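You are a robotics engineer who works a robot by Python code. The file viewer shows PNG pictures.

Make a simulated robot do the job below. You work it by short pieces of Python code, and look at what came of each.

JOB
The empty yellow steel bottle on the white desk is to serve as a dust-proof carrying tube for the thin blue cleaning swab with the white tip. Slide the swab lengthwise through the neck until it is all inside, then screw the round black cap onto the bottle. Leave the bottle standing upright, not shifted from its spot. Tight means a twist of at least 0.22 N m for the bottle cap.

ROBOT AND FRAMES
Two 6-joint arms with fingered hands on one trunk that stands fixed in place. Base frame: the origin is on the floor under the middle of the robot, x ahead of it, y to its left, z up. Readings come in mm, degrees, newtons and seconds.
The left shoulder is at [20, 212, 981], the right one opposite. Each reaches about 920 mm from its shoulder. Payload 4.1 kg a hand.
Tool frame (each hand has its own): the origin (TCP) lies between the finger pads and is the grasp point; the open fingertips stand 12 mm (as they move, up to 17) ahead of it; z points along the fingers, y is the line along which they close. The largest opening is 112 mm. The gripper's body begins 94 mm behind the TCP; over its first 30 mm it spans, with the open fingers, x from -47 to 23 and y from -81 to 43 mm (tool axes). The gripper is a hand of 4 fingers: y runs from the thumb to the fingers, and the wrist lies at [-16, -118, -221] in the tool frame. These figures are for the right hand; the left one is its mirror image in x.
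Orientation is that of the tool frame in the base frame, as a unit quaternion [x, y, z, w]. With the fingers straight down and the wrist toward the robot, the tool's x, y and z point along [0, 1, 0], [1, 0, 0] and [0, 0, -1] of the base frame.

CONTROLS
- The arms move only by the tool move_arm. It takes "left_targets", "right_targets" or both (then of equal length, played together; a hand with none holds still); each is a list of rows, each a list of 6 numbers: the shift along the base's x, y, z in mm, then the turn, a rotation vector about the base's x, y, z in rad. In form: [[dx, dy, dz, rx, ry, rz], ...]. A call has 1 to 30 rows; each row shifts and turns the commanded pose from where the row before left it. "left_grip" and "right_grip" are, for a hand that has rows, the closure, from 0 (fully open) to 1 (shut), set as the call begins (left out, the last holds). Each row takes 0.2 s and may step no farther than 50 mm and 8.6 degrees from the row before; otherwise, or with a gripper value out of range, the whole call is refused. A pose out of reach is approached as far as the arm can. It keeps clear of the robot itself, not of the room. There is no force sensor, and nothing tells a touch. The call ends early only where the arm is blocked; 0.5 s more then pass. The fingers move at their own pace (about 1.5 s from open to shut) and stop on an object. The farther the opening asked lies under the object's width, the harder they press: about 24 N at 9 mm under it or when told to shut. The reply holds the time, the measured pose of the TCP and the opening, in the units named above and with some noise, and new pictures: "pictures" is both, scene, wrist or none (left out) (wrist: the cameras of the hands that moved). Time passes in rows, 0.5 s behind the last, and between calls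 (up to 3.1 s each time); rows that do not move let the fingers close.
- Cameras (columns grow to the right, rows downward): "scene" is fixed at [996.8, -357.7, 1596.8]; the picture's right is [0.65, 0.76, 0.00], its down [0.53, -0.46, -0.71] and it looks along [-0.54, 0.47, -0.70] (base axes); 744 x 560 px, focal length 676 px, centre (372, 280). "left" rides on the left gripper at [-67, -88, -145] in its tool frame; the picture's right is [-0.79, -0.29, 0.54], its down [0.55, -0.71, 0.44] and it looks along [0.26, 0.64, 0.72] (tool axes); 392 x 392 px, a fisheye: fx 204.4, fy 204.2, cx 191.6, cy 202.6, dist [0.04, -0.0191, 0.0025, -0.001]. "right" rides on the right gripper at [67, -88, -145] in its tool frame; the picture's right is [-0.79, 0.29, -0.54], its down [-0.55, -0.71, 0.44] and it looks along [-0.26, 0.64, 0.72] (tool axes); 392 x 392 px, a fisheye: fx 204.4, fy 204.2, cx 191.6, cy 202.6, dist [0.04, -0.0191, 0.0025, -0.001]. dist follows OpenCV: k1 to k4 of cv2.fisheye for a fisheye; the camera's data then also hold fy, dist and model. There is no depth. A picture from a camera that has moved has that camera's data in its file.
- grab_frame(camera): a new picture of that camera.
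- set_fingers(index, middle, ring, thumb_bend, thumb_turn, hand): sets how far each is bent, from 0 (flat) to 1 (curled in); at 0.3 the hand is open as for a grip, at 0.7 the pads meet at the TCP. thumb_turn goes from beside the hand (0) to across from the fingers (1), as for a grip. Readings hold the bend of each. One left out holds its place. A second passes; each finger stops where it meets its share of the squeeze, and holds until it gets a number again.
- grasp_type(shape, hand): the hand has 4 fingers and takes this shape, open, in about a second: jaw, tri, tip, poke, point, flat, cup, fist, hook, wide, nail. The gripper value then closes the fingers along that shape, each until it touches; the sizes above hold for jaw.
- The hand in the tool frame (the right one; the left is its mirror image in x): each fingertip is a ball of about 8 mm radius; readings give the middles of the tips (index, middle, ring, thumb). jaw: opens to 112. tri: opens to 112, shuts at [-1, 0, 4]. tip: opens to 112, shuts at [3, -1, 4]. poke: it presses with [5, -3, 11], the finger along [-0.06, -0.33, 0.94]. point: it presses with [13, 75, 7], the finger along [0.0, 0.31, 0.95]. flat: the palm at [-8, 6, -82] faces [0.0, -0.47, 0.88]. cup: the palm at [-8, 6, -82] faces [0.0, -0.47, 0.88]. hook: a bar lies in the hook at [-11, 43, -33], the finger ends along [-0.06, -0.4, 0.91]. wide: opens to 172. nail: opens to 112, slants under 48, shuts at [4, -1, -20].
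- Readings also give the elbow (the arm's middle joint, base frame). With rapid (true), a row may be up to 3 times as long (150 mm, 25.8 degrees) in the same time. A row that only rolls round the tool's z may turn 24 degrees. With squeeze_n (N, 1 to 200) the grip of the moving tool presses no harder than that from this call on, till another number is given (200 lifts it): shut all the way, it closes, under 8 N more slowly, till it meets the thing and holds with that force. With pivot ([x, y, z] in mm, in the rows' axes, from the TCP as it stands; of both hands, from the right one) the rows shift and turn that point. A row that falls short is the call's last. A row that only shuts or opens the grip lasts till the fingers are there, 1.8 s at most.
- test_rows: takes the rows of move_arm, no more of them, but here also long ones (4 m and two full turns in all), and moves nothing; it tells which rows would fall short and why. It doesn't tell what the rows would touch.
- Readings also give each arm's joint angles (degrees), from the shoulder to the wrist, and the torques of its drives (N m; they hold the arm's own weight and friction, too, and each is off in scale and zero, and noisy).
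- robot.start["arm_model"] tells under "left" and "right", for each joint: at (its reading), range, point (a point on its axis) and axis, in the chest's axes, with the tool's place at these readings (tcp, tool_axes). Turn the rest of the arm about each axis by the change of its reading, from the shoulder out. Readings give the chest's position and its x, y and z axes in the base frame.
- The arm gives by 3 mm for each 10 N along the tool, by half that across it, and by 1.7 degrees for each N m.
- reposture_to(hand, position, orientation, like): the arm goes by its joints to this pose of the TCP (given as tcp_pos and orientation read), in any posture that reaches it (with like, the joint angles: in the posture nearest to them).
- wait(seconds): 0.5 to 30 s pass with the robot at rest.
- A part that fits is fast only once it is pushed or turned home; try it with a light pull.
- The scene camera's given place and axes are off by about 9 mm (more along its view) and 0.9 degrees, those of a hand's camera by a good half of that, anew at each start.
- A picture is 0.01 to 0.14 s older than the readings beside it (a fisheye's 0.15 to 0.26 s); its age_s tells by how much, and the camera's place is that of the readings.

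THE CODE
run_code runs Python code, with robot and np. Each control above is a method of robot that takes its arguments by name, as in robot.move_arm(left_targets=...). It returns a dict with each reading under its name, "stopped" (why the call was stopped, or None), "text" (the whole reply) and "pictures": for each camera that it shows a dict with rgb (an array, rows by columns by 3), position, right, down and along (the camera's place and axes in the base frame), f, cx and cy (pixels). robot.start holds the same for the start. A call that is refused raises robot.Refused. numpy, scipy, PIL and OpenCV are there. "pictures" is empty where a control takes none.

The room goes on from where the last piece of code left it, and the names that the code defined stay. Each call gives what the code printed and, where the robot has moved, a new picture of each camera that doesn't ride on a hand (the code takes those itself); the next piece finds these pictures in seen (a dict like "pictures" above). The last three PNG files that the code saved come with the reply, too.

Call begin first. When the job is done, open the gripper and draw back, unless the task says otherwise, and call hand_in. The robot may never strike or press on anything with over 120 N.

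Request:
begin()

```text
The code runs in /workdir/runs/start0.
time: 0.0
left_tcp_pos: [427.2, 180.8, 1196.5]
left_orientation: [0.708, 0.706, 0.0, 0.0]
left_grip_width: 111.6
left_shape: jaw
left_bend: [0.3, 0.3, 0.3, 0.3, 0.97]
left_fingertips: [[-11.8, 62.4, 4.6], [11.0, 64.2, 4.2], [33.6, 63.5, -0.3], [0.2, -63.7, 1.5]]
left_joint angles: [-37.8, 0.4, 0.0, 98.2, -40.0, 65.3, 43.0]
left_joint torques: [-2.95, -5.35, -0.03, -7.48, -1.45, -0.78, 0.05]
left_elbow: [53.0, 317.7, 1339.6]
right_tcp_pos: [416.5, -203.0, 1208.9]
right_orientation: [0.706, 0.708, 0.0, 0.0]
right_grip_width: 111.6
right_shape: jaw
right_bend: [0.3, 0.3, 0.3, 0.3, 0.97]
right_fingertips: [[11.5, 62.7, 4.0], [-10.6, 63.8, 3.3], [-34.2, 64.3, -0.6], [0.1, -63.9, 2.0]]
right_joint angles: [-36.7, -1.7, 0.0, 96.4, -38.7, 67.7, 39.4]
right_joint torques: [-2.01, -3.92, 0.5, -6.52, -1.46, -0.75, 0.04]
right_elbow: [39.9, -323.9, 1336.4]
chest position: [-0.5, -0.9, 980.8]
chest axes: [[1.0, 0.0, 0.0], [0.0, 1.0, 0.0], [0.0, 0.0, 1.0]]
at 0 s; pictures: scene
```

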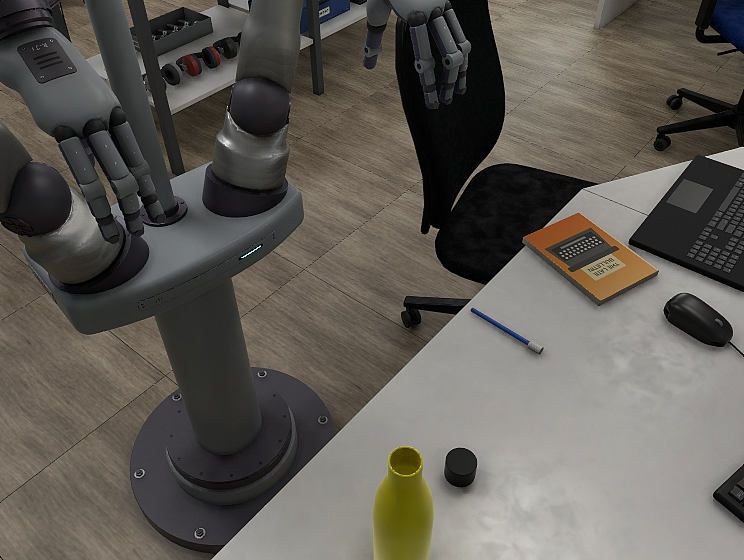

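```python
from PIL import Image
import cv2, json
print({k:v for k,v in robot.start.items() if k not in ('pictures','text')})
P={}
for c in ['scene','left','right']:
    r=robot.grab_frame(camera=c)
    p=r['pictures'][c]; P[c]=p
    print(c,{k:v for k,v in p.items() if k!='rgb'})
    Image.fromarray(p['rgb']).resize((p['rgb'].shape[1]*2,p['rgb'].shape[0]*2),Image.LANCZOS).save(c+'.png')
```

```text
{'stopped': None, 'time': 0.0, 'left_tcp_pos': [427.2, 180.8, 1196.5], 'left_orientation': [0.708, 0.706, 0.0, 0.0], 'left_grip_width': 111.6, 'left_shape': 'jaw', 'left_bend': [0.3, 0.3, 0.3, 0.3, 0.97], 'left_fingertips': [[-11.8, 62.4, 4.6], [11.0, 64.2, 4.2], [33.6, 63.5, -0.3], [0.2, -63.7, 1.5]], 'left_joint angles': [-37.8, 0.4, 0.0, 98.2, -40.0, 65.3, 43.0], 'left_joint torques': [-2.95, -5.35, -0.03, -7.48, -1.45, -0.78, 0.05], 'left_elbow': [53.0, 317.7, 1339.6], 'right_tcp_pos': [416.5, -203.0, 1208.9], 'right_orientation': [0.706, 0.708, 0.0, 0.0], 'right_grip_width': 111.6, 'right_shape': 'jaw', 'right_bend': [0.3, 0.3, 0.3, 0.3, 0.97], 'right_fingertips': [[11.5, 62.7, 4.0], [-10.6, 63.8, 3.3], [-34.2, 64.3, -0.6], [0.1, -63.9, 2.0]], 'right_joint angles': [-36.7, -1.7, 0.0, 96.4, -38.7, 67.7, 39.4], 'right_joint torques': [-2.01, -3.92, 0.5, -6.52, -1.46, -0.75, 0.04], 'right_elbow': [39.9, -323.9, 1336.4], 'chest position': [-0.5, -0.9, 980.8], 'chest axes': [[1.0, 0.0, 0.0], [0.0, 1.0, 0.0], [0.0, 0.0, 1.0]], 'arm_model': {'left': {'at': [-37.8, 0.43, 0.0, 98.23, -40.03, 65.31, 43.02], 'range': [[-129.0, 129.0], [-84.0, 118.0], [0.0, 0.0], [2.0, 147.0], [-164.0, 164.0], [-115.0, 115.0], [-172.0, 172.0]], 'point': [[20.0, 156.6, -151.4], [20.0, 211.9, 0.0], [20.7, 249.7, 105.1], [50.9, 316.9, 357.6], [125.4, 270.3, 398.5], [308.7, 197.5, 436.8], [350.9, 197.4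, 380.9]], 'axis': [[0.0, 0.3429, 0.9394], [0.613, 0.7422, -0.2709], [0.0, 0.0, 0.0], [0.613, 0.7422, -0.2709], [-0.7811, 0.6209, -0.0663], [0.5459, 0.7306, 0.4102], [-0.6017, 0.0011, 0.7987]], 'slides': [False, False, False, False, False, False, False], 'tcp': [426.9, 180.7, 215.4], 'tool_axes': [[0.0013, 1.0, -0.0004], [1.0, -0.0013, -0.0001], [-0.0001, -0.0004, -1.0]]}, 'right': {'at': [-36.71, -1.68, 0.0, 96.36, -38.7, 67.68, 39.37], 'range': [[-129.0, 129.0], [-84.0, 118.0], [0.0, 0.0], [2.0, 147.0], [-164.0, 164.0], [-115.0, 115.0], [-172.0, 172.0]], 'point': [[20.0, -156.6, -151.4], [20.0, -211.9, 0.0], [17.4, -252.0, 104.2], [40.4, -325.6, 355.7], [114.5, -283.5, 401.8], [298.9, -219.7, 450.0], [341.0, -219.6, 394.1]], 'axis': [[0.0, 0.3429, -0.9394], [-0.5978, 0.753, 0.2749], [0.0, 0.0, 0.0], [-0.5978, 0.753, 0.2749], [0.799, 0.5877, 0.1276], [-0.5075, 0.7727, -0.3813], [0.6019, 0.0013, -0.7986]], 'slides': [False, False, False, False, False, False, False], 'tcp': [417.1, -202.9, 228.7], 'tool_axes': [[-0.0011, 1.0, 0.0007], [1.0, 0.0011, 0.0001], [0.0001, 0.0007, -1.0]]}}}
scene {'position': array([ 996.8, -357.7, 1596.8]), 'right': array([0.6549, 0.7557, 0.    ]), 'down': array([ 0.5293, -0.4587, -0.7137]), 'along': array([-0.5393,  0.4674, -0.7005]), 'f': 675.8, 'cx': 372.0, 'cy': 280.0, 'age_s': 0.108}
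left {'position': array([ 337.6,  113.9, 1341.9]), 'right': array([-0.2856, -0.7919, -0.5396]), 'down': array([-0.7096,  0.5533, -0.4363]), 'along': array([ 0.6441,  0.2584, -0.72  ]), 'f': 204.4, 'cx': 191.6, 'cy': 202.6, 'fy': 204.2, 'dist': array([ 0.04  , -0.0191,  0.0025, -0.001 ]), 'model': 'fisheye', 'age_s': 0.182}
right {'position': array([ 329.1, -135.8, 1354.3]), 'right': array([ 0.2871, -0.7925,  0.5382]), 'down': array([-0.7107, -0.5529, -0.435 ]), 'along': array([ 0.6422, -0.2577, -0.7219]), 'f': 204.4, 'cx': 191.6, 'cy': 202.6, 'fy': 204.2, 'dist': array([ 0.04  , -0.0191,  0.0025, -0.001 ]), 'model': 'fisheye', 'age_s': 0.205}
at 0 s; pictures: scene.png, left.png, right.png
```

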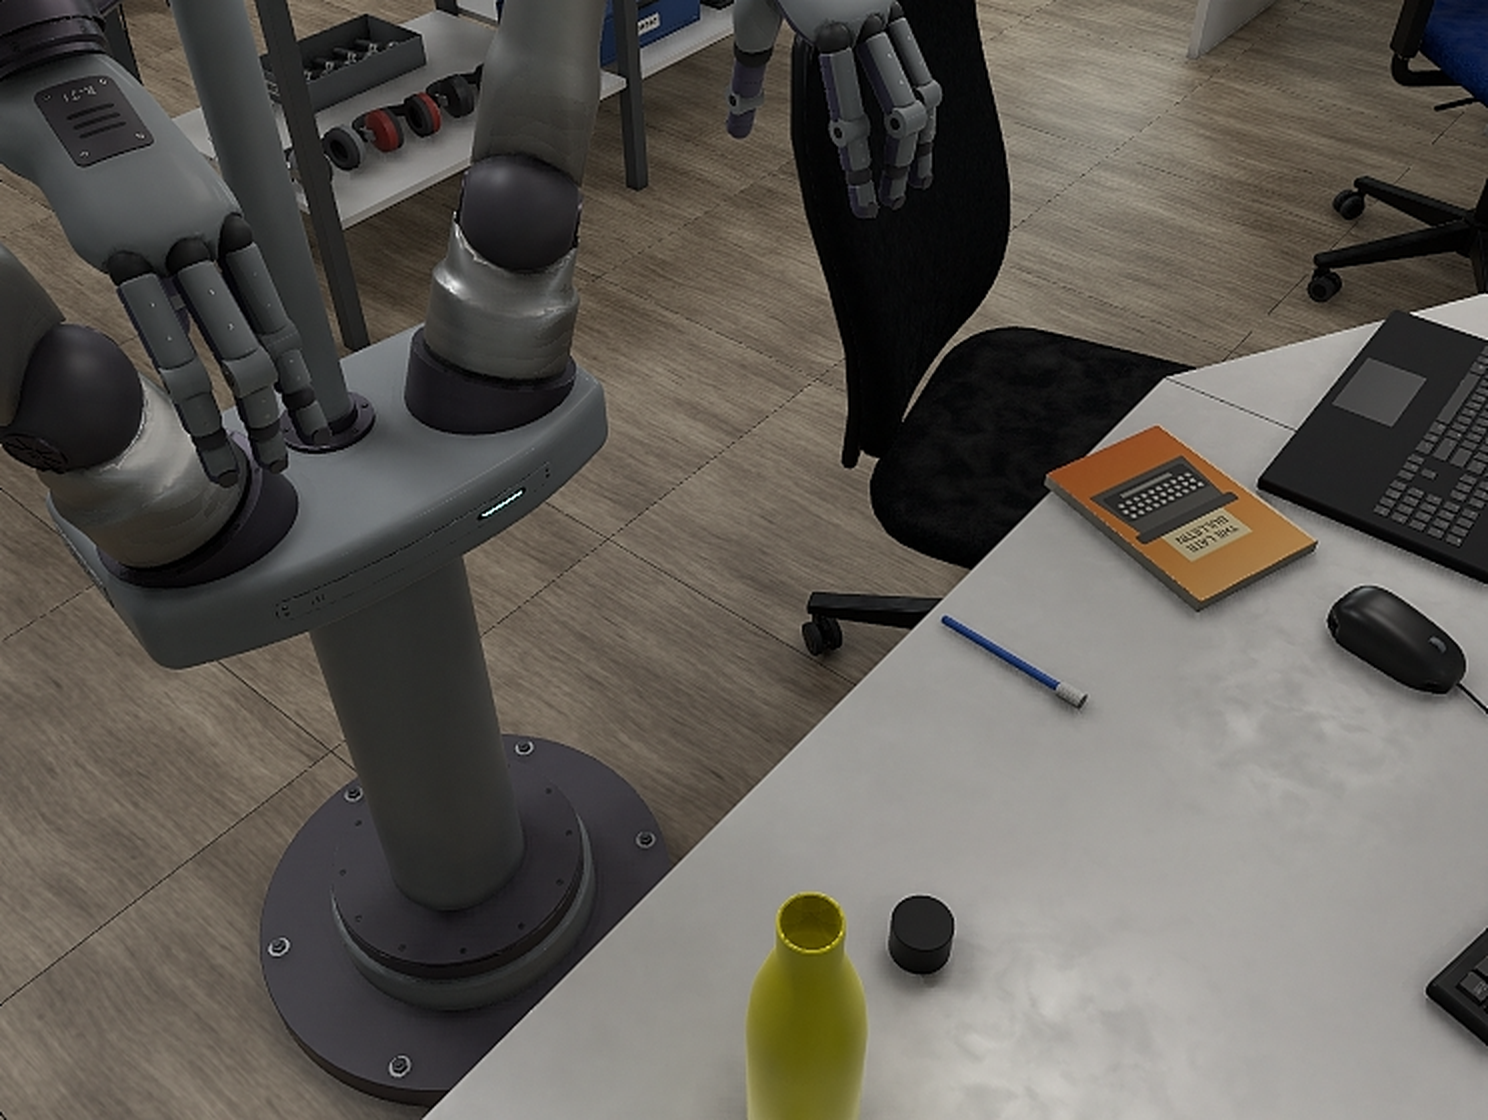

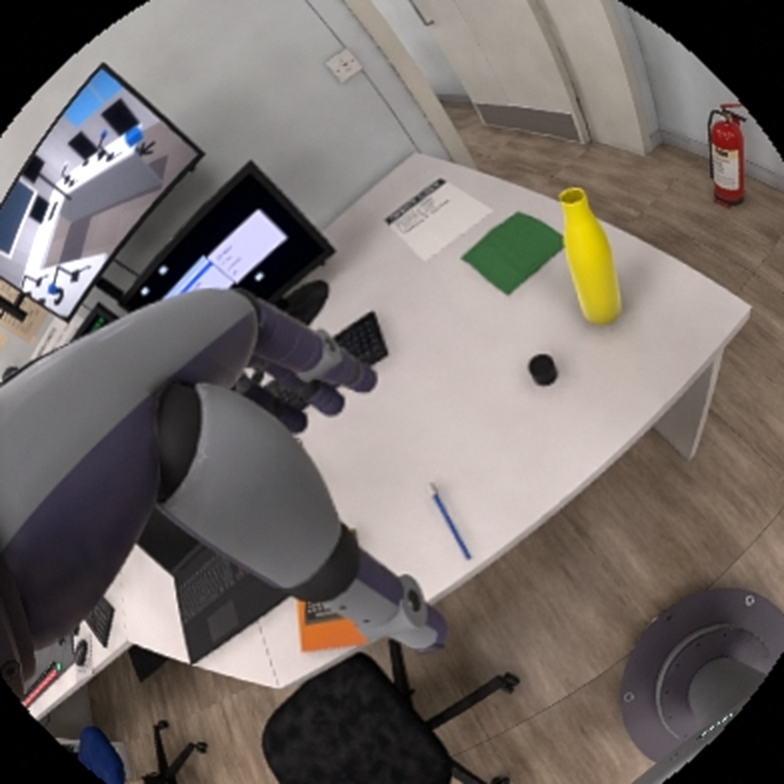

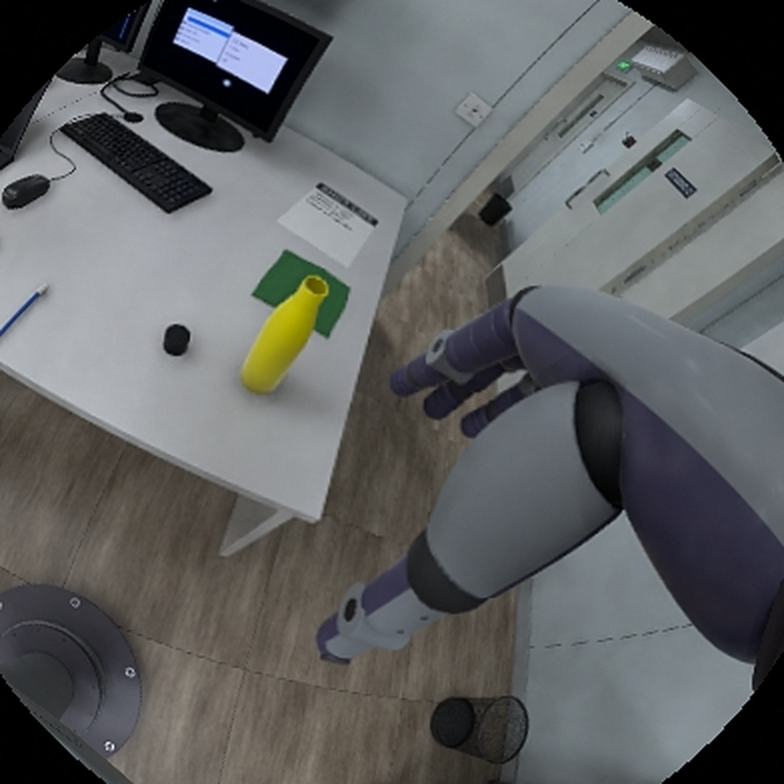

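```python
import time, pickle
from scipy.spatial.transform import Rotation as Rot
from scipy.optimize import least_squares
np.set_printoptions(precision=2,suppress=True,linewidth=160)
def camR(p):
    M=np.array([p['right'],p['down'],p['along']],float).T
    U,S,Vt=np.linalg.svd(M); return U@Vt
def ray(p,u,v):
    if p.get('model')=='fisheye':
        x=(u-p['cx'])/p['f']; y=(v-p['cy'])/p['fy']; td=np.hypot(x,y); k=p['dist']; t=td
        for i in range(20): t=td/(1+k[0]*t**2+k[1]*t**4+k[2]*t**6+k[3]*t**8)
        d=np.array([x/td*np.sin(t),y/td*np.sin(t),np.cos(t)])
    else:
        d=np.array([(u-p['cx'])/p['f'],(v-p['cy'])/p['f'],1]); d/=np.linalg.norm(d)
    return np.array(p['position'],float),camR(p)@d
def proj(p,X):
    X=np.atleast_2d(np.array(X,float)); c=(X-p['position'])@camR(p)
    if p.get('model')=='fisheye':
        r=np.hypot(c[:,0],c[:,1])+1e-12; t=np.arctan2(r,c[:,2]); k=p['dist']
        td=t*(1+k[0]*t**2+k[1]*t**4+k[2]*t**6+k[3]*t**8)
        o=np.stack([p['cx']+p['f']*td*c[:,0]/r,p['cy']+p['fy']*td*c[:,1]/r],1)
    else:
        o=np.stack([p['cx']+p['f']*c[:,0]/c[:,2],p['cy']+p['f']*c[:,1]/c[:,2]],1)
    return o[0] if len(o)==1 else o
def tri(obs):
    A=np.zeros((3,3));b=np.zeros(3);rs=[]
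    for p,u,v in obs:
        o,d=ray(p,u,v);M=np.eye(3)-np.outer(d,d);A+=M;b+=M@o;rs.append((o,M))
    X=np.linalg.solve(A,b)
    return X,np.array([np.linalg.norm(M@(X-o)) for o,M in rs])
def onz(p,u,v,z):
    o,d=ray(p,u,v); return o+d*(z-o[2])/d[2]
def crop(p,u,v,h,s=8,grid=True,gain=1.0,marks=None,hv=None):
    im=p['rgb']; hv=hv or h
    u0=int(round(u))-h; v0=int(round(v))-hv
    I=Image.fromarray(im).crop((u0,v0,u0+2*h,v0+2*hv)).resize((2*h*s,2*hv*s),Image.BICUBIC)
    a=np.array(I).astype(float)
    if gain!=1: a=255*(a/255)**(1/gain)
    a=np.ascontiguousarray(np.clip(a,0,255).astype(np.uint8))
    if grid:
        st=10 if h<=60 else 20
        for x in range((u0//st+1)*st,u0+2*h,st):
            X=int((x-u0+.5)*s); cv2.line(a,(X,0),(X,8),(255,0,0),1); cv2.putText(a,str(x),(X-12,20),0,0.4,(255,0,0),1)
        for y in range((v0//st+1)*st,v0+2*hv,st):
            Y=int((y-v0+.5)*s); cv2.line(a,(0,Y),(8,Y),(255,0,0),1); cv2.putText(a,str(y),(10,Y+4),0,0.4,(255,0,0),1)
    if marks is not None:
        for m in np.atleast_2d(marks):
            cv2.circle(a,(int((m[0]-u0+.5)*s),int((m[1]-v0+.5)*s)),2,(255,0,255),-1)
    return a
def save(name,*ims):
    H=max(i.shape[0] for i in ims)
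    Image.fromarray(np.hstack([np.pad(i,((0,H-i.shape[0]),(0,4),(0,0))) for i in ims])).save(name)
S,L,R=P['scene'],P['left'],P['right']
P0=dict(P)
print('neck',tri([(S,405,461),(L,286,97.5),(R,157.5,143)]))
print('cap',tri([(S,461,461),(L,271,183),(R,88.5,167.5)]))
print('swab tip',tri([(S,541,350),(L,216,242),(R,23,143)]))
print('swab end',tri([(S,472,310),(L,234,278.5)]))
save('a.png',crop(S,435,480,60,6),crop(S,507,330,50,7))
save('b.png',crop(L,285,140,60,6),crop(R,130,170,60,6))
```

```text
neck (array([ 750.85, -109.73, 1002.8 ]), array([6.45, 4.07, 4.74]))
cap (array([710.82,  41.33, 782.06]), array([6.49, 2.75, 5.05]))
swab tip (array([649.56, 296.49, 758.4 ]), array([4.06, 3.24, 5.15]))
swab end (array([513.61, 289.03, 751.75]), array([1.52, 1.52]))
at 0 s; pictures: a.png, b.png
```

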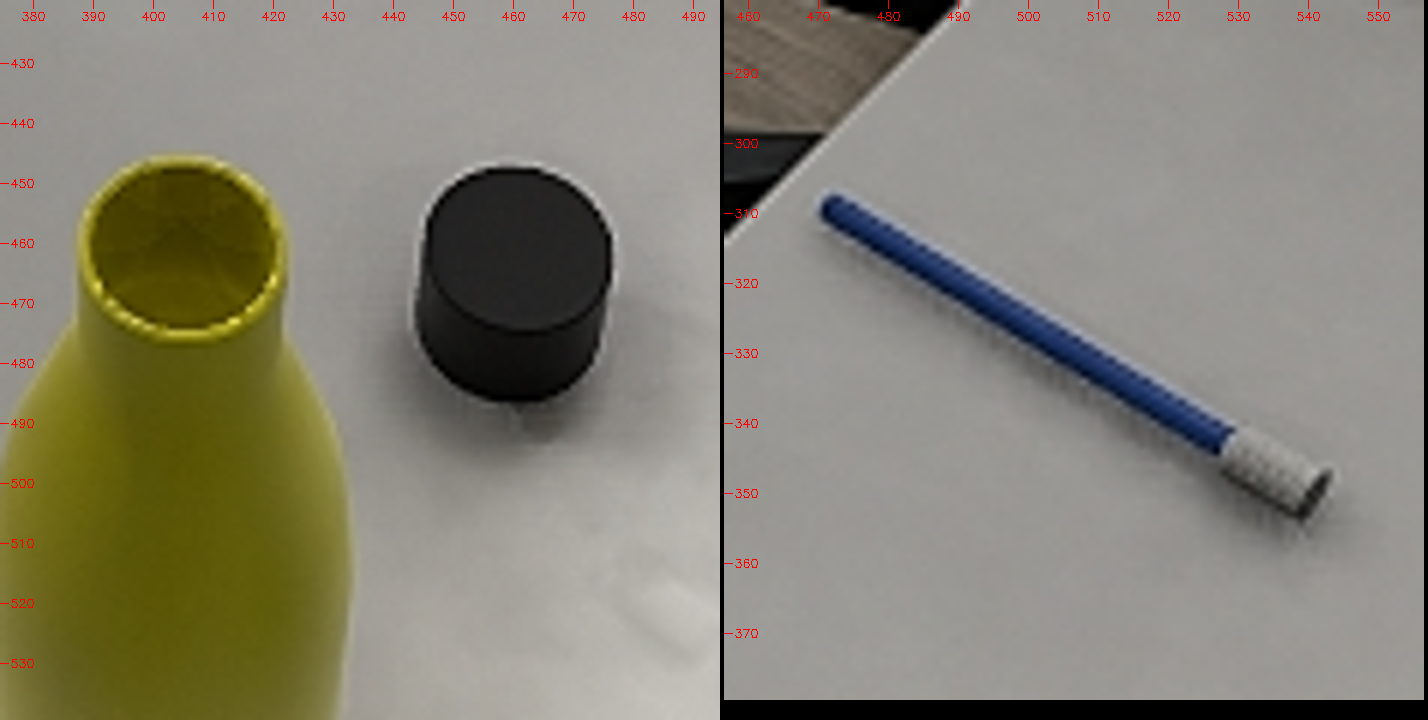

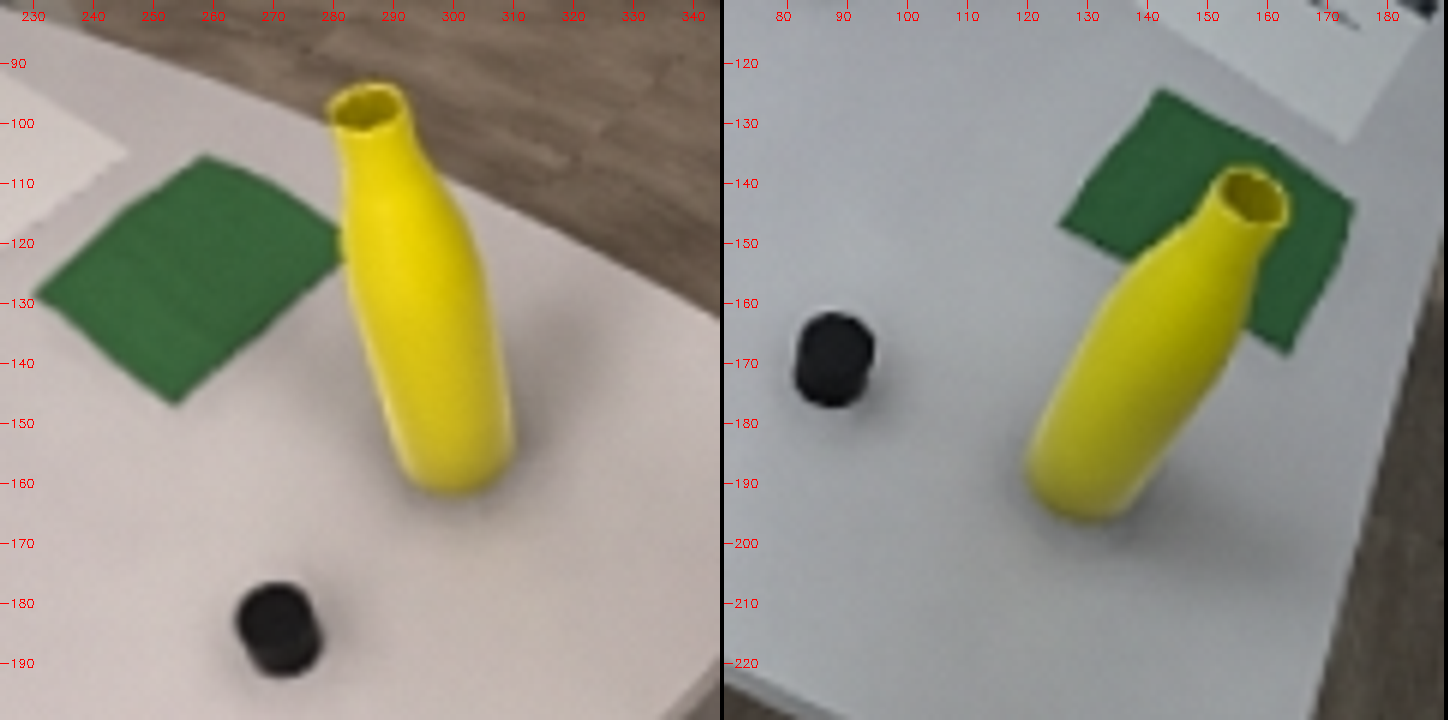

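```python
AM=robot.start['arm_model']; CH=np.array([0,0,981.])
def fk(h,q,full=False):
    m=AM[h]; Rm=np.eye(3); t=np.zeros(3); pts=[]; axs=[]
    for i in range(7):
        p=np.array(m['point'][i]); a=np.array(m['axis'][i]); pts.append(Rm@p+t+CH); axs.append(Rm@a)
        if np.linalg.norm(a)<.5: continue
        Ri=Rot.from_rotvec(a/np.linalg.norm(a)*np.radians(q[i]-m['at'][i])).as_matrix()
        t=t+Rm@(p-Ri@p); Rm=Rm@Ri
    X=Rm@np.array(m['tcp'])+t+CH; T=Rm@np.array(m['tool_axes']).T
    return (X,T,np.array(pts),np.array(axs)) if full else (X,T)
IDX=[0,1,3,4,5,6]
def ik(h,X,T,q0=None):
    m=AM[h]; q0=np.array(m['at'] if q0 is None else q0,float); rg=np.array(m['range'])[IDX]
    def f(x):
        q=np.zeros(7); q[IDX]=x; a,b=fk(h,q)
        return np.r_[a-X,200*Rot.from_matrix(b@T.T).as_rotvec()]
    s=least_squares(f,np.clip(q0[IDX],rg[:,0]+.1,rg[:,1]-.1),bounds=(rg[:,0],rg[:,1]))
    q=np.zeros(7); q[IDX]=s.x; return q,np.linalg.norm(s.fun)
def Rz(a): return Rot.from_euler('z',a,degrees=True).as_matrix()
def Ry(a): return Rot.from_euler('y',a,degrees=True).as_matrix()
def Rx(a): return Rot.from_euler('x',a,degrees=True).as_matrix()
DOWN=np.array([[0,1,0],[1,0,0],[0,0,-1.]]).T
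for e in (2,10,20,30,40):
    q=np.array(AM['right']['at']); q[3]=e; pts=fk('right',q,True)[2]; print(e,np.linalg.norm(pts[5]-pts[1]))
print('swab pick left')
for yaw in (-90,90):
    q,e=ik('left',np.array([540,290,755.]),Rz(yaw)@DOWN); print(yaw,q,round(e,1),fk('left',q,True)[2][[3,5]].ravel())
print('left side, x down')
for yaw in (-20,-40,-60,-80,-100):
  for z in (860,1060):
    T=Rz(yaw)@np.array([[0,0,-1],[0,1,0],[1,0,0.]]).T
    q,e=ik('left',np.array([751,-110,z]),T); print(yaw,z,q,round(e,1),fk('left',q,True)[2][[3,5]].ravel())
print('right cap')
for tilt in (0,-25,-40,25,40):
  print('tilt',tilt)
  for yaw in range(-90,121,15):
    T=Rz(yaw)@DOWN@Ry(tilt)
    q,e=ik('right',np.array([751,-110,1000.]),T)
    if e<3: print(yaw,q,round(e,1),fk('right',q,True)[2][[3,5]].ravel())
print('chair',tri([(S,435,232),(L,135,388)]))
```

```text
2 657.9544100589912
10 663.7463147728251
20 666.533946570154
30 664.3554437087884
40 657.2284431698038
swab pick left
-90 [  13.12   52.57    0.     69.32   18.53   63.3  -112.25] 0.0 [ 329.33  347.27 1141.72  556.48  408.14  976.47]
90 [ -6.43  50.78   0.   107.41 -70.86  61.96 155.28] 0.0 [ 329.36  250.17 1187.59  523.41  171.85  976.47]
left side, x down
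-20 860 [-34.42  91.21   0.    43.16  56.13 -67.5   34.14] 0.0 [ 326.31   -0.48 1011.47  502.52 -145.39  843.45]
-20 1060 [-38.92  70.67   0.    47.95  66.05 -63.02  17.02] 0.0 [ 302.6    28.   1142.8   502.52 -145.39 1043.48]
-40 860 [-28.93  82.16   0.    66.28  30.22 -60.97  54.7 ] 0.0 [ 347.01   47.11 1056.92  505.4   -58.26  843.43]
-40 1060 [-34.11  60.96   0.    68.09  44.72 -47.57  36.85] 0.0 [ 304.     82.18 1186.86  505.4   -58.27 1043.45]
-60 860 [-20.88  78.21   0.    75.32  -1.03 -55.84  71.9 ] 0.0 [ 367.34  101.28 1064.46  537.91   22.63  843.41]
-60 1060 [-27.42  57.16   0.    77.19   9.38 -36.99  64.67] 0.0 [ 315.06  126.79 1194.43  537.91   22.62 1043.42]
-80 860 [-11.77  79.33   0.    70.5  -37.88 -51.12  93.56] 0.0 [ 384.64  151.86 1038.3   596.14   87.53  843.4 ]
-80 1060 [-18.18  59.07   0.    75.8  -39.27 -36.95 102.54] 0.0 [ 341.05  167.75 1167.63  596.14   87.54 1043.39]
-100 860 [ -2.83  98.01   0.    24.96 -89.02 -54.32 142.31] 0.6 [383.05 164.85 904.66 672.13 128.49 843.64]
-100 1060 [ -8.68  72.86   0.    45.23 -89.91 -49.36 148.49] 0.0 [ 382.17  185.62 1070.39  673.1   128.61 1043.4 ]
right cap
tilt 0
-15 [-21.63  68.02   0.    21.49 -40.89  67.51  38.25] 0.8 [ 353.5  -123.91 1125.56  631.34  -95.56 1220.75]
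0 [-19.67  63.65   0.    27.47 -31.87  60.72  21.72] 0.0 [ 349.26 -146.82 1145.96  632.8  -126.52 1221.32]
tilt -25
15 [-23.26  59.61   0.    46.49 -53.58  52.57  17.84] 0.0 [ 331.87 -139.79 1174.39  616.49  -64.71 1207.57]
30 [-21.24  54.24   0.    54.39 -45.27  41.83   1.37] 0.0 [ 321.33 -166.36 1197.77  609.36 -101.07 1207.57]
45 [-19.22  53.05   0.    51.31 -26.7   39.74 -26.74] 0.0 [ 321.5  -179.97 1199.94  611.87 -138.05 1207.56]
60 [-16.51  55.68   0.    39.18  -6.8   48.85 -55.9 ] 0.0 [ 334.4  -186.06 1181.86  623.87 -173.11 1207.55]
tilt -40
15 [-25.03  60.04   0.    55.61 -73.63  54.56  28.62] 0.0 [ 328.65 -129.47 1175.43  603.28  -15.4  1180.16]
30 [-21.94  51.48   0.    71.23 -78.71  38.5   26.41] 0.0 [ 311.1  -171.5  1212.28  583.83  -56.86 1180.16]
45 [-18.54  46.57   0.    78.19 -77.01  23.85  14.84] 0.0 [ 299.96 -202.39 1228.77  575.78 -101.94 1180.16]
60 [-17.73  45.27   0.    74.15 -40.21  17.13 -31.14] 0.0 [ 296.23 -209.94 1233.09  579.66 -147.58 1180.16]
75 [  -3.01   46.76    0.     65.13 -157.59  -27.67   70.2 ] 0.0 [ 315.61 -275.69 1201.    595.2  -190.62 1180.15]
90 [   0.11   51.14    0.     54.97 -149.62  -44.82   53.67] 0.0 [ 332.62 -282.83 1173.59  621.38 -228.2  1180.16]
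105 [   2.66   66.6     0.     19.35 -150.32  -74.49   51.43] 2.1 [ 375.63 -266.69 1082.85  653.21 -257.43 1178.9 ]
tilt 25
-75 [-25.32  63.67   0.    43.88 -62.25  73.8  122.72] 0.0 [ 336.14 -116.86 1156.74  615.63  -23.9  1193.61]
-60 [-22.78  54.06   0.    62.18 -64.85  57.54 118.67] 0.0 [ 317.53 -159.36 1201.41  597.96  -61.87 1193.61]
-45 [-19.73  49.21   0.    69.38 -63.55  44.1  106.8 ] 0.0 [ 307.6  -188.96 1218.95  590.72 -103.12 1193.62]
-30 [-17.04  47.58   0.    68.72 -52.13  34.51  84.03] 0.0 [ 306.13 -206.41 1221.75  594.4  -144.85 1193.62]
-15 [-14.92  49.66   0.    57.79 -26.46  35.3   47.32] 0.0 [ 316.88 -210.7  1208.42  608.75 -184.21 1193.61]
0 [-12.02  56.62   0.    36.1   -4.33  50.19  15.33] 0.0 [ 343.56 -206.99 1168.46  632.8  -218.51 1193.6 ]
tilt 40
-90 [-26.47  61.13   0.    58.75 -74.12  73.6  156.74] 0.0 [ 327.49 -118.76 1172.41  596.12    8.22 1158.94]
-75 [-23.15  51.51   0.    76.71 -82.28  57.57 157.09] 0.0 [ 308.68 -165.66 1214.21  570.8   -35.89 1158.94]
-60 [-18.44  45.51   0.    85.85 -90.72  42.11 153.63] 0.0 [ 296.04 -206.   1233.24  557.76  -85.06 1158.94]
-45 [-13.15  42.28   0.    88.73 -96.02  26.31 145.86] 0.0 [ 290.03 -238.72 1238.34  557.89 -135.93 1158.94]
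-30 [ -9.82  41.93   0.    85.91 -81.7   12.04 119.99] 0.0 [ 291.73 -254.34 1234.42  571.19 -185.03 1158.94]
-15 [-10.65  46.94   0.    62.23  -3.34  24.61  33.34] 0.0 [ 311.65 -238.41 1213.58  596.73 -229.05 1158.93]
0 [-6.69 55.88  0.   36.73 15.53 48.46  7.2 ] 0.0 [ 346.29 -237.22 1161.96  632.8  -264.92 1158.92]
chair (array([331.82, 415.81, 915.03]), array([139.67, 139.67]))
at 0 s; pictures: none, as the robot has not moved
```

```python
ST=dict(robot.start)
def meas(h,r=None):
    r=r or ST
    return np.array(r[h+'_tcp_pos'],float),Rot.from_quat(r[h+'_orientation']).as_matrix()
CMD={h:meas(h) for h in ('left','right')}
def upd(r):
    global ST
    ST={**ST,**{k:v for k,v in r.items() if k!='pictures'}}
    return r
def rows_to(a,b,step=35,ang=6.5,n=None):
    d=np.array(b[0],float)-a[0]; w=Rot.from_matrix(b[1]@a[1].T).as_rotvec()
    n=n or max(1,int(np.ceil(max(np.linalg.norm(d)/step,np.degrees(np.linalg.norm(w))/ang))))
    return [list(np.r_[d/n,w/n]) for i in range(n)]
def apply(a,rows):
    X,T=a[0].copy(),a[1].copy()
    for r in rows: X=X+np.array(r[:3]); T=Rot.from_rotvec(r[3:]).as_matrix()@T
    return X,T
def status(h):
    X,T=meas(h); e=np.degrees(Rot.from_matrix(T@CMD[h][1].T).as_rotvec())
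    print(h,'t',ST['time'],'pos',X,'err',X-CMD[h][0],'rot err',e,'w',ST[h+'_grip_width'],'q',ST[h+'_joint angles'],'stop',ST['stopped'])
def run(h,rows,grip=None,quiet=False,**kw):
    for i in range(0,len(rows),30):
        a={h+'_targets':[[float(x) for x in r] for r in rows[i:i+30]]}
        if grip is not None: a[h+'_grip']=float(grip)
        r=upd(robot.move_arm(**a,**kw)); CMD[h]=apply(CMD[h],rows[i:i+30])
        if r['stopped']:
            print('STOPPED',r['text']); CMD[h]=meas(h); raise RuntimeError('stopped')
    if not quiet: status(h)
    return r
def go(h,X,T=None,step=35,ang=6.5,grip=None,**kw):
    T=CMD[h][1] if T is None else T
    return run(h,rows_to(CMD[h],(np.array(X,float),T),step,ang),grip,**kw)
def check(h,X,T,a=None,q=None,n=12):
    a=a or CMD[h]; q=ST[h+'_joint angles'] if q is None else q
    rows=rows_to(a,(np.array(X,float),T),n=n); worst=0; dq=0
    for r in rows:
        a=apply(a,[r]); q2,e=ik(h,a[0],a[1],q); worst=max(worst,e); dq=max(dq,np.abs(q2-np.array(q)).max()); q=q2
    return q,worst,dq
VIEWS=[]
def snap(c,keep=True):
    r=upd(robot.grab_frame(camera=c)); p=dict(r['pictures'][c]); p['cam']=c
    if c!='scene': p['tcp']=meas(c) 
    if keep: VIEWS.append(p)
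    return p
for c in P0: P0[c]['cam']=c; VIEWS.append(P0[c])
def big(p,s=2): return np.array(Image.fromarray(p['rgb']).resize((p['rgb'].shape[1]*s,p['rgb'].shape[0]*s),Image.LANCZOS))
print(robot.grab_frame(camera='left').keys())
LP=[([480,260,1080],Rz(-30)@DOWN),([520,290,980],Rz(-70)@DOWN),([540,290,900],Rz(-90)@DOWN)]
a=CMD['left'];q=None
for X,T in LP:
    q,w,dq=check('left',X,T,a,q); a=(np.array(X,float),T); print(q,w,dq)
RP=[([520,-230,1150],Rz(-25)@DOWN@Ry(20)),([560,-60,1080],Rz(-30)@DOWN@Ry(25)),([560,-280,1080],Rz(30)@DOWN)]
a=CMD['right'];q=None
for X,T in RP:
    q,w,dq=check('right',X,T,a,q); a=(np.array(X,float),T); print(q,w,dq)
ims=[]
go('left',*LP[0]); upd(robot.wait(seconds=0.5)); ims.append(big(snap('left')))
go('right',*RP[0]); upd(robot.wait(seconds=0.5)); ims.append(big(snap('right')))
save('a.png',*ims)
```

```text
dict_keys(['stopped', 'text', 'taken', 'pictures'])
[ -9.12   6.39   0.    96.97  -5.94  45.64 -23.59] 1.2871355398280738e-11 6.477674346996523
[  5.7   27.63   0.    73.96  17.28  68.57 -82.85] 9.888204518616806e-12 6.717138833925947
[   8.05   41.62    0.     63.27   17.16   78.08 -102.05] 1.162211337664673e-12 1.7843172593994296
[-20.06   5.01   0.   100.78 -41.74  45.44  66.54] 3.5566605152682075e-13 2.6670308867985355
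[-31.9   19.62   0.   109.41 -67.41  39.09 112.99] 3.3122276716527973e-13 4.089737060357507
[ -5.08  19.55   0.    76.21  -2.69  52.92 -29.6 ] 3.27833168127682e-13 14.779017680633444
left t 1.5 pos [ 479.8  259.9 1078.7] err [-0.2 -0.1 -1.3] rot err [-0.08 -0.31  0.1 ] w 111.9 q [-9.2, 6.2, 0.0, 97.4, -6.0, 45.1, -23.5] stop None
right t 3.6 pos [ 519.4 -229.4 1148.8] err [-0.6  0.6 -1.2] rot err [ 0.26  0.24 -0.18] w 111.6 q [-20.1, 5.2, 0.0, 100.6, -41.6, 45.6, 66.7] stop None
at 4 s; pictures: scene, a.png
```

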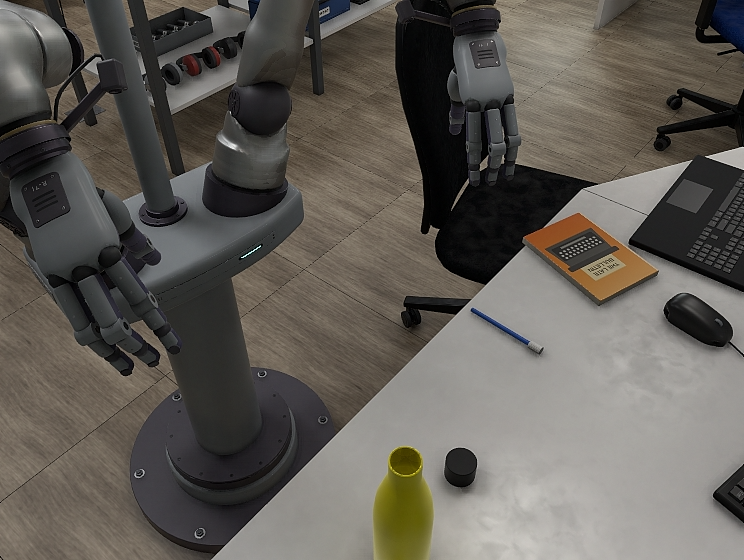

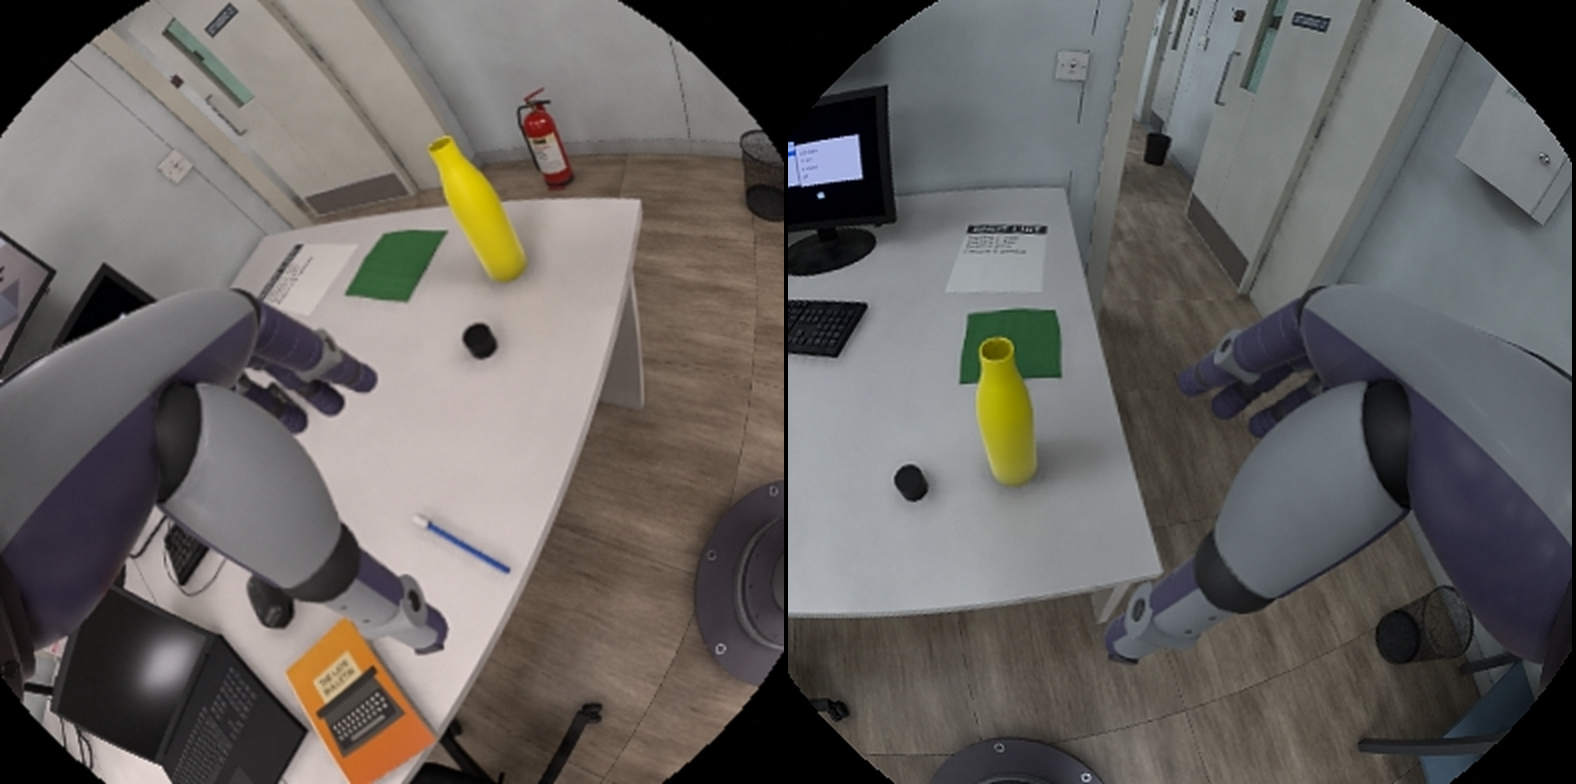

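```python
def look(h,X,T,**kw):
    q,w,dq=check(h,X,T)
    if w>1: raise RuntimeError(f'unreachable {q} {w}')
    go(h,X,T,**kw); upd(robot.wait(seconds=0.5)); return snap(h)
ims=[]
for X,T in LP[1:]: ims.append(big(look('left',X,T)))
save('a.png',*ims)
ims=[]
for X,T in [([570,-90,1060],Rz(-30)@DOWN@Ry(25)),([570,-240,1060],Rz(20)@DOWN@Ry(10))]: ims.append(big(look('right',X,T)))
save('b.png',*ims)
```

```text
left t 5.9 pos [519.5 288.3 980.1] err [-0.5 -1.7  0.1] rot err [-0.09 -0.13 -0.08] w 111.9 q [5.7, 27.6, 0.0, 74.1, 17.5, 68.5, -83.0] stop None
left t 7.5 pos [539.2 289.8 899.4] err [-0.8 -0.2 -0.6] rot err [-0.46  0.23  0.11] w 111.9 q [8.2, 41.7, 0.0, 63.2, 17.5, 78.2, -102.1] stop None
right t 9.5 pos [ 571.6  -90.2 1058.9] err [ 1.6 -0.2 -1.1] rot err [-0.03  0.06 -0.14] w 111.6 q [-26.6, 19.3, 0.0, 112.0, -71.7, 34.5, 114.2] stop None
right t 12.1 pos [ 571.6 -239.4 1060.5] err [1.6 0.6 0.5] rot err [ 0.09 -0.26 -0.08] w 111.6 q [-6.4, 21.5, 0.0, 79.1, -0.8, 47.7, -15.6] stop None
at 13 s; pictures: scene, a.png, b.png
```

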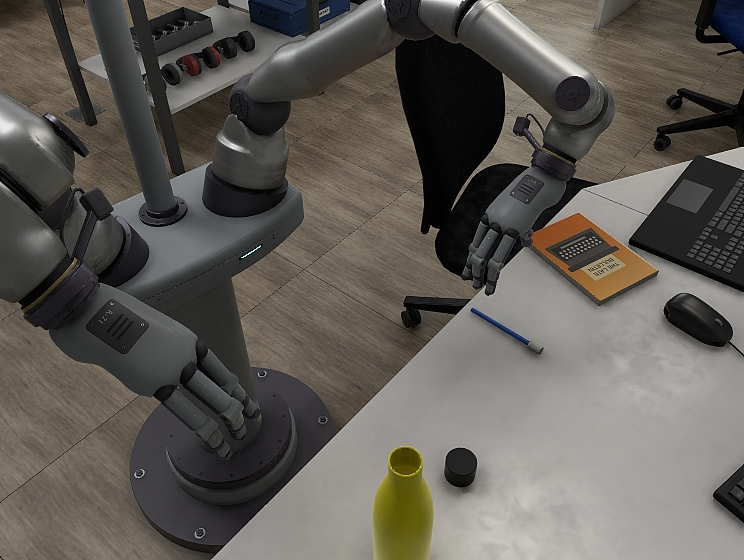

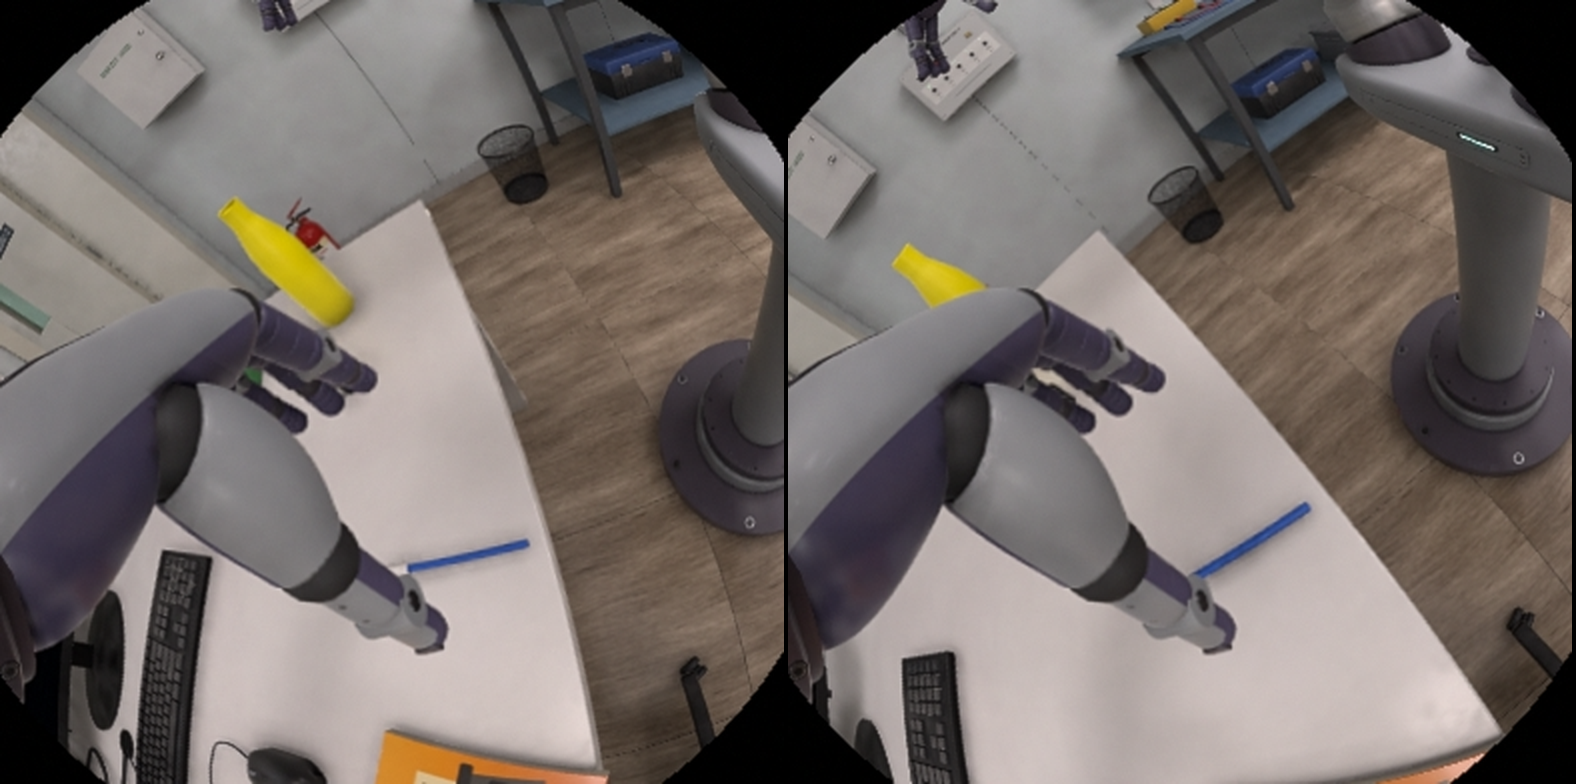

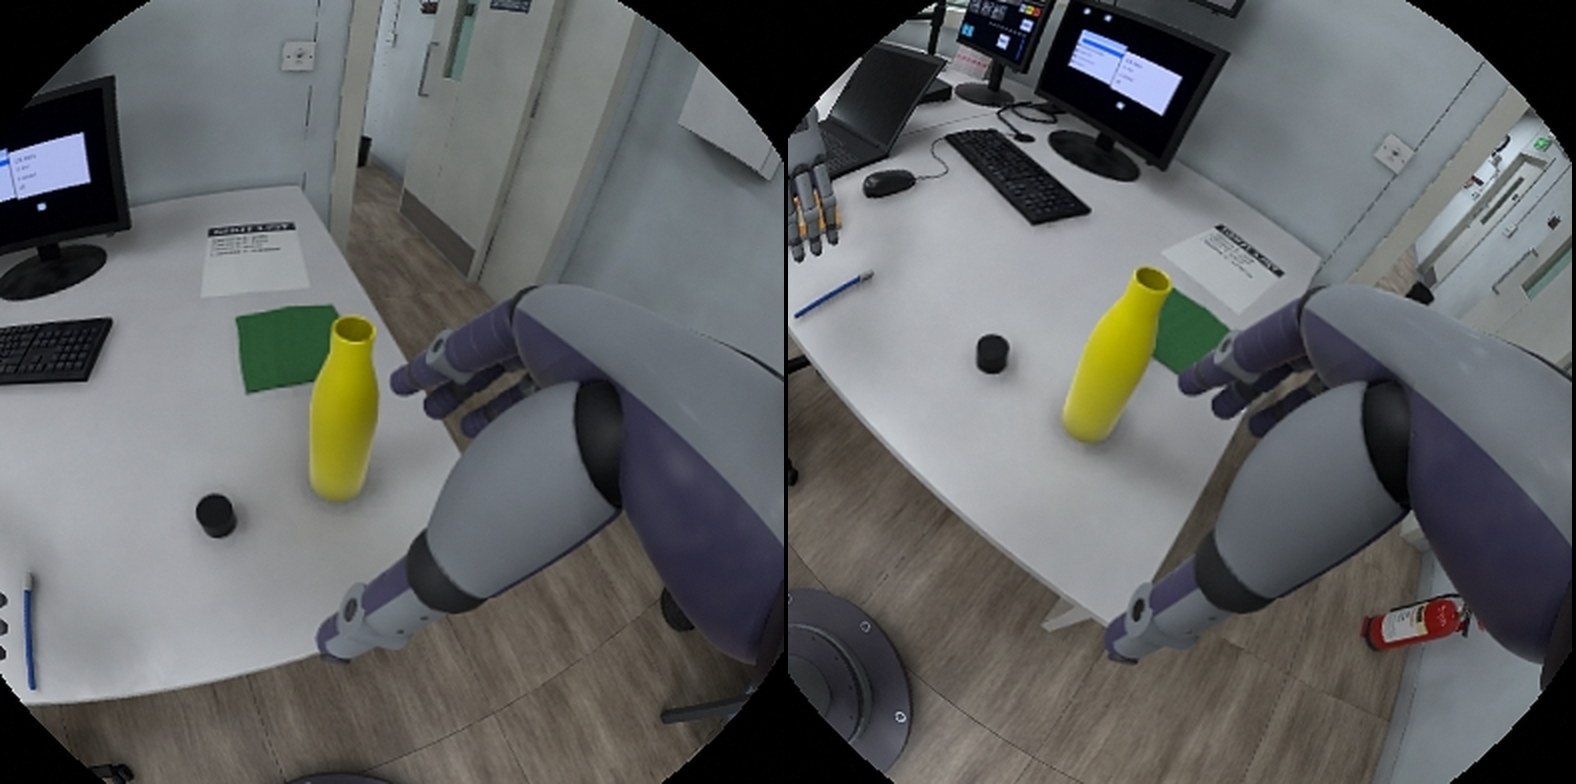

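```python
SIDE_L=np.array([[0,0,-1],[0,1,0],[1,0,0.]]).T
ims=[]
for X,T in [([590,280,880],Rz(-60)@DOWN),([600,200,900],Rz(-10)@DOWN@Ry(-15))]: ims.append(big(look('left',X,T)))
save('a.png',*ims)
ims=[]
ims.append(big(look('left',[570,170,1000],Rz(-10)@DOWN@Ry(-50))))
ims.append(big(look('right',[610,-230,1000],Rz(-10)@DOWN@Ry(35))))
save('b.png',*ims)
```

```text
left t 14.0 pos [589.4 280.1 879.8] err [-0.6  0.1 -0.2] rot err [0.22 0.06 0.38] w 111.9 q [7.1, 40.4, 0.0, 71.0, 17.9, 53.6, -78.8] stop None
left t 16.7 pos [599.8 199.2 898.8] err [-0.2 -0.8 -1.2] rot err [-0.18  0.01  0.01] w 111.9 q [-3.6, 32.5, 0.0, 96.4, -1.6, 17.2, -5.9] stop None
left t 18.9 pos [ 570.6  171.  1000.2] err [0.6 1.  0.2] rot err [ 0.23  0.12 -0.27] w 111.9 q [6.3, 29.6, 0.0, 82.1, 46.0, 48.2, -30.3] stop None
right t 21.0 pos [ 610.5 -230.9 1000.5] err [ 0.5 -0.9  0.5] rot err [ 0.05  0.11 -0.09] w 111.6 q [0.3, 24.3, 0.0, 90.1, 14.9, 24.0, 2.7] stop None
at 21 s; pictures: scene, a.png, b.png
```

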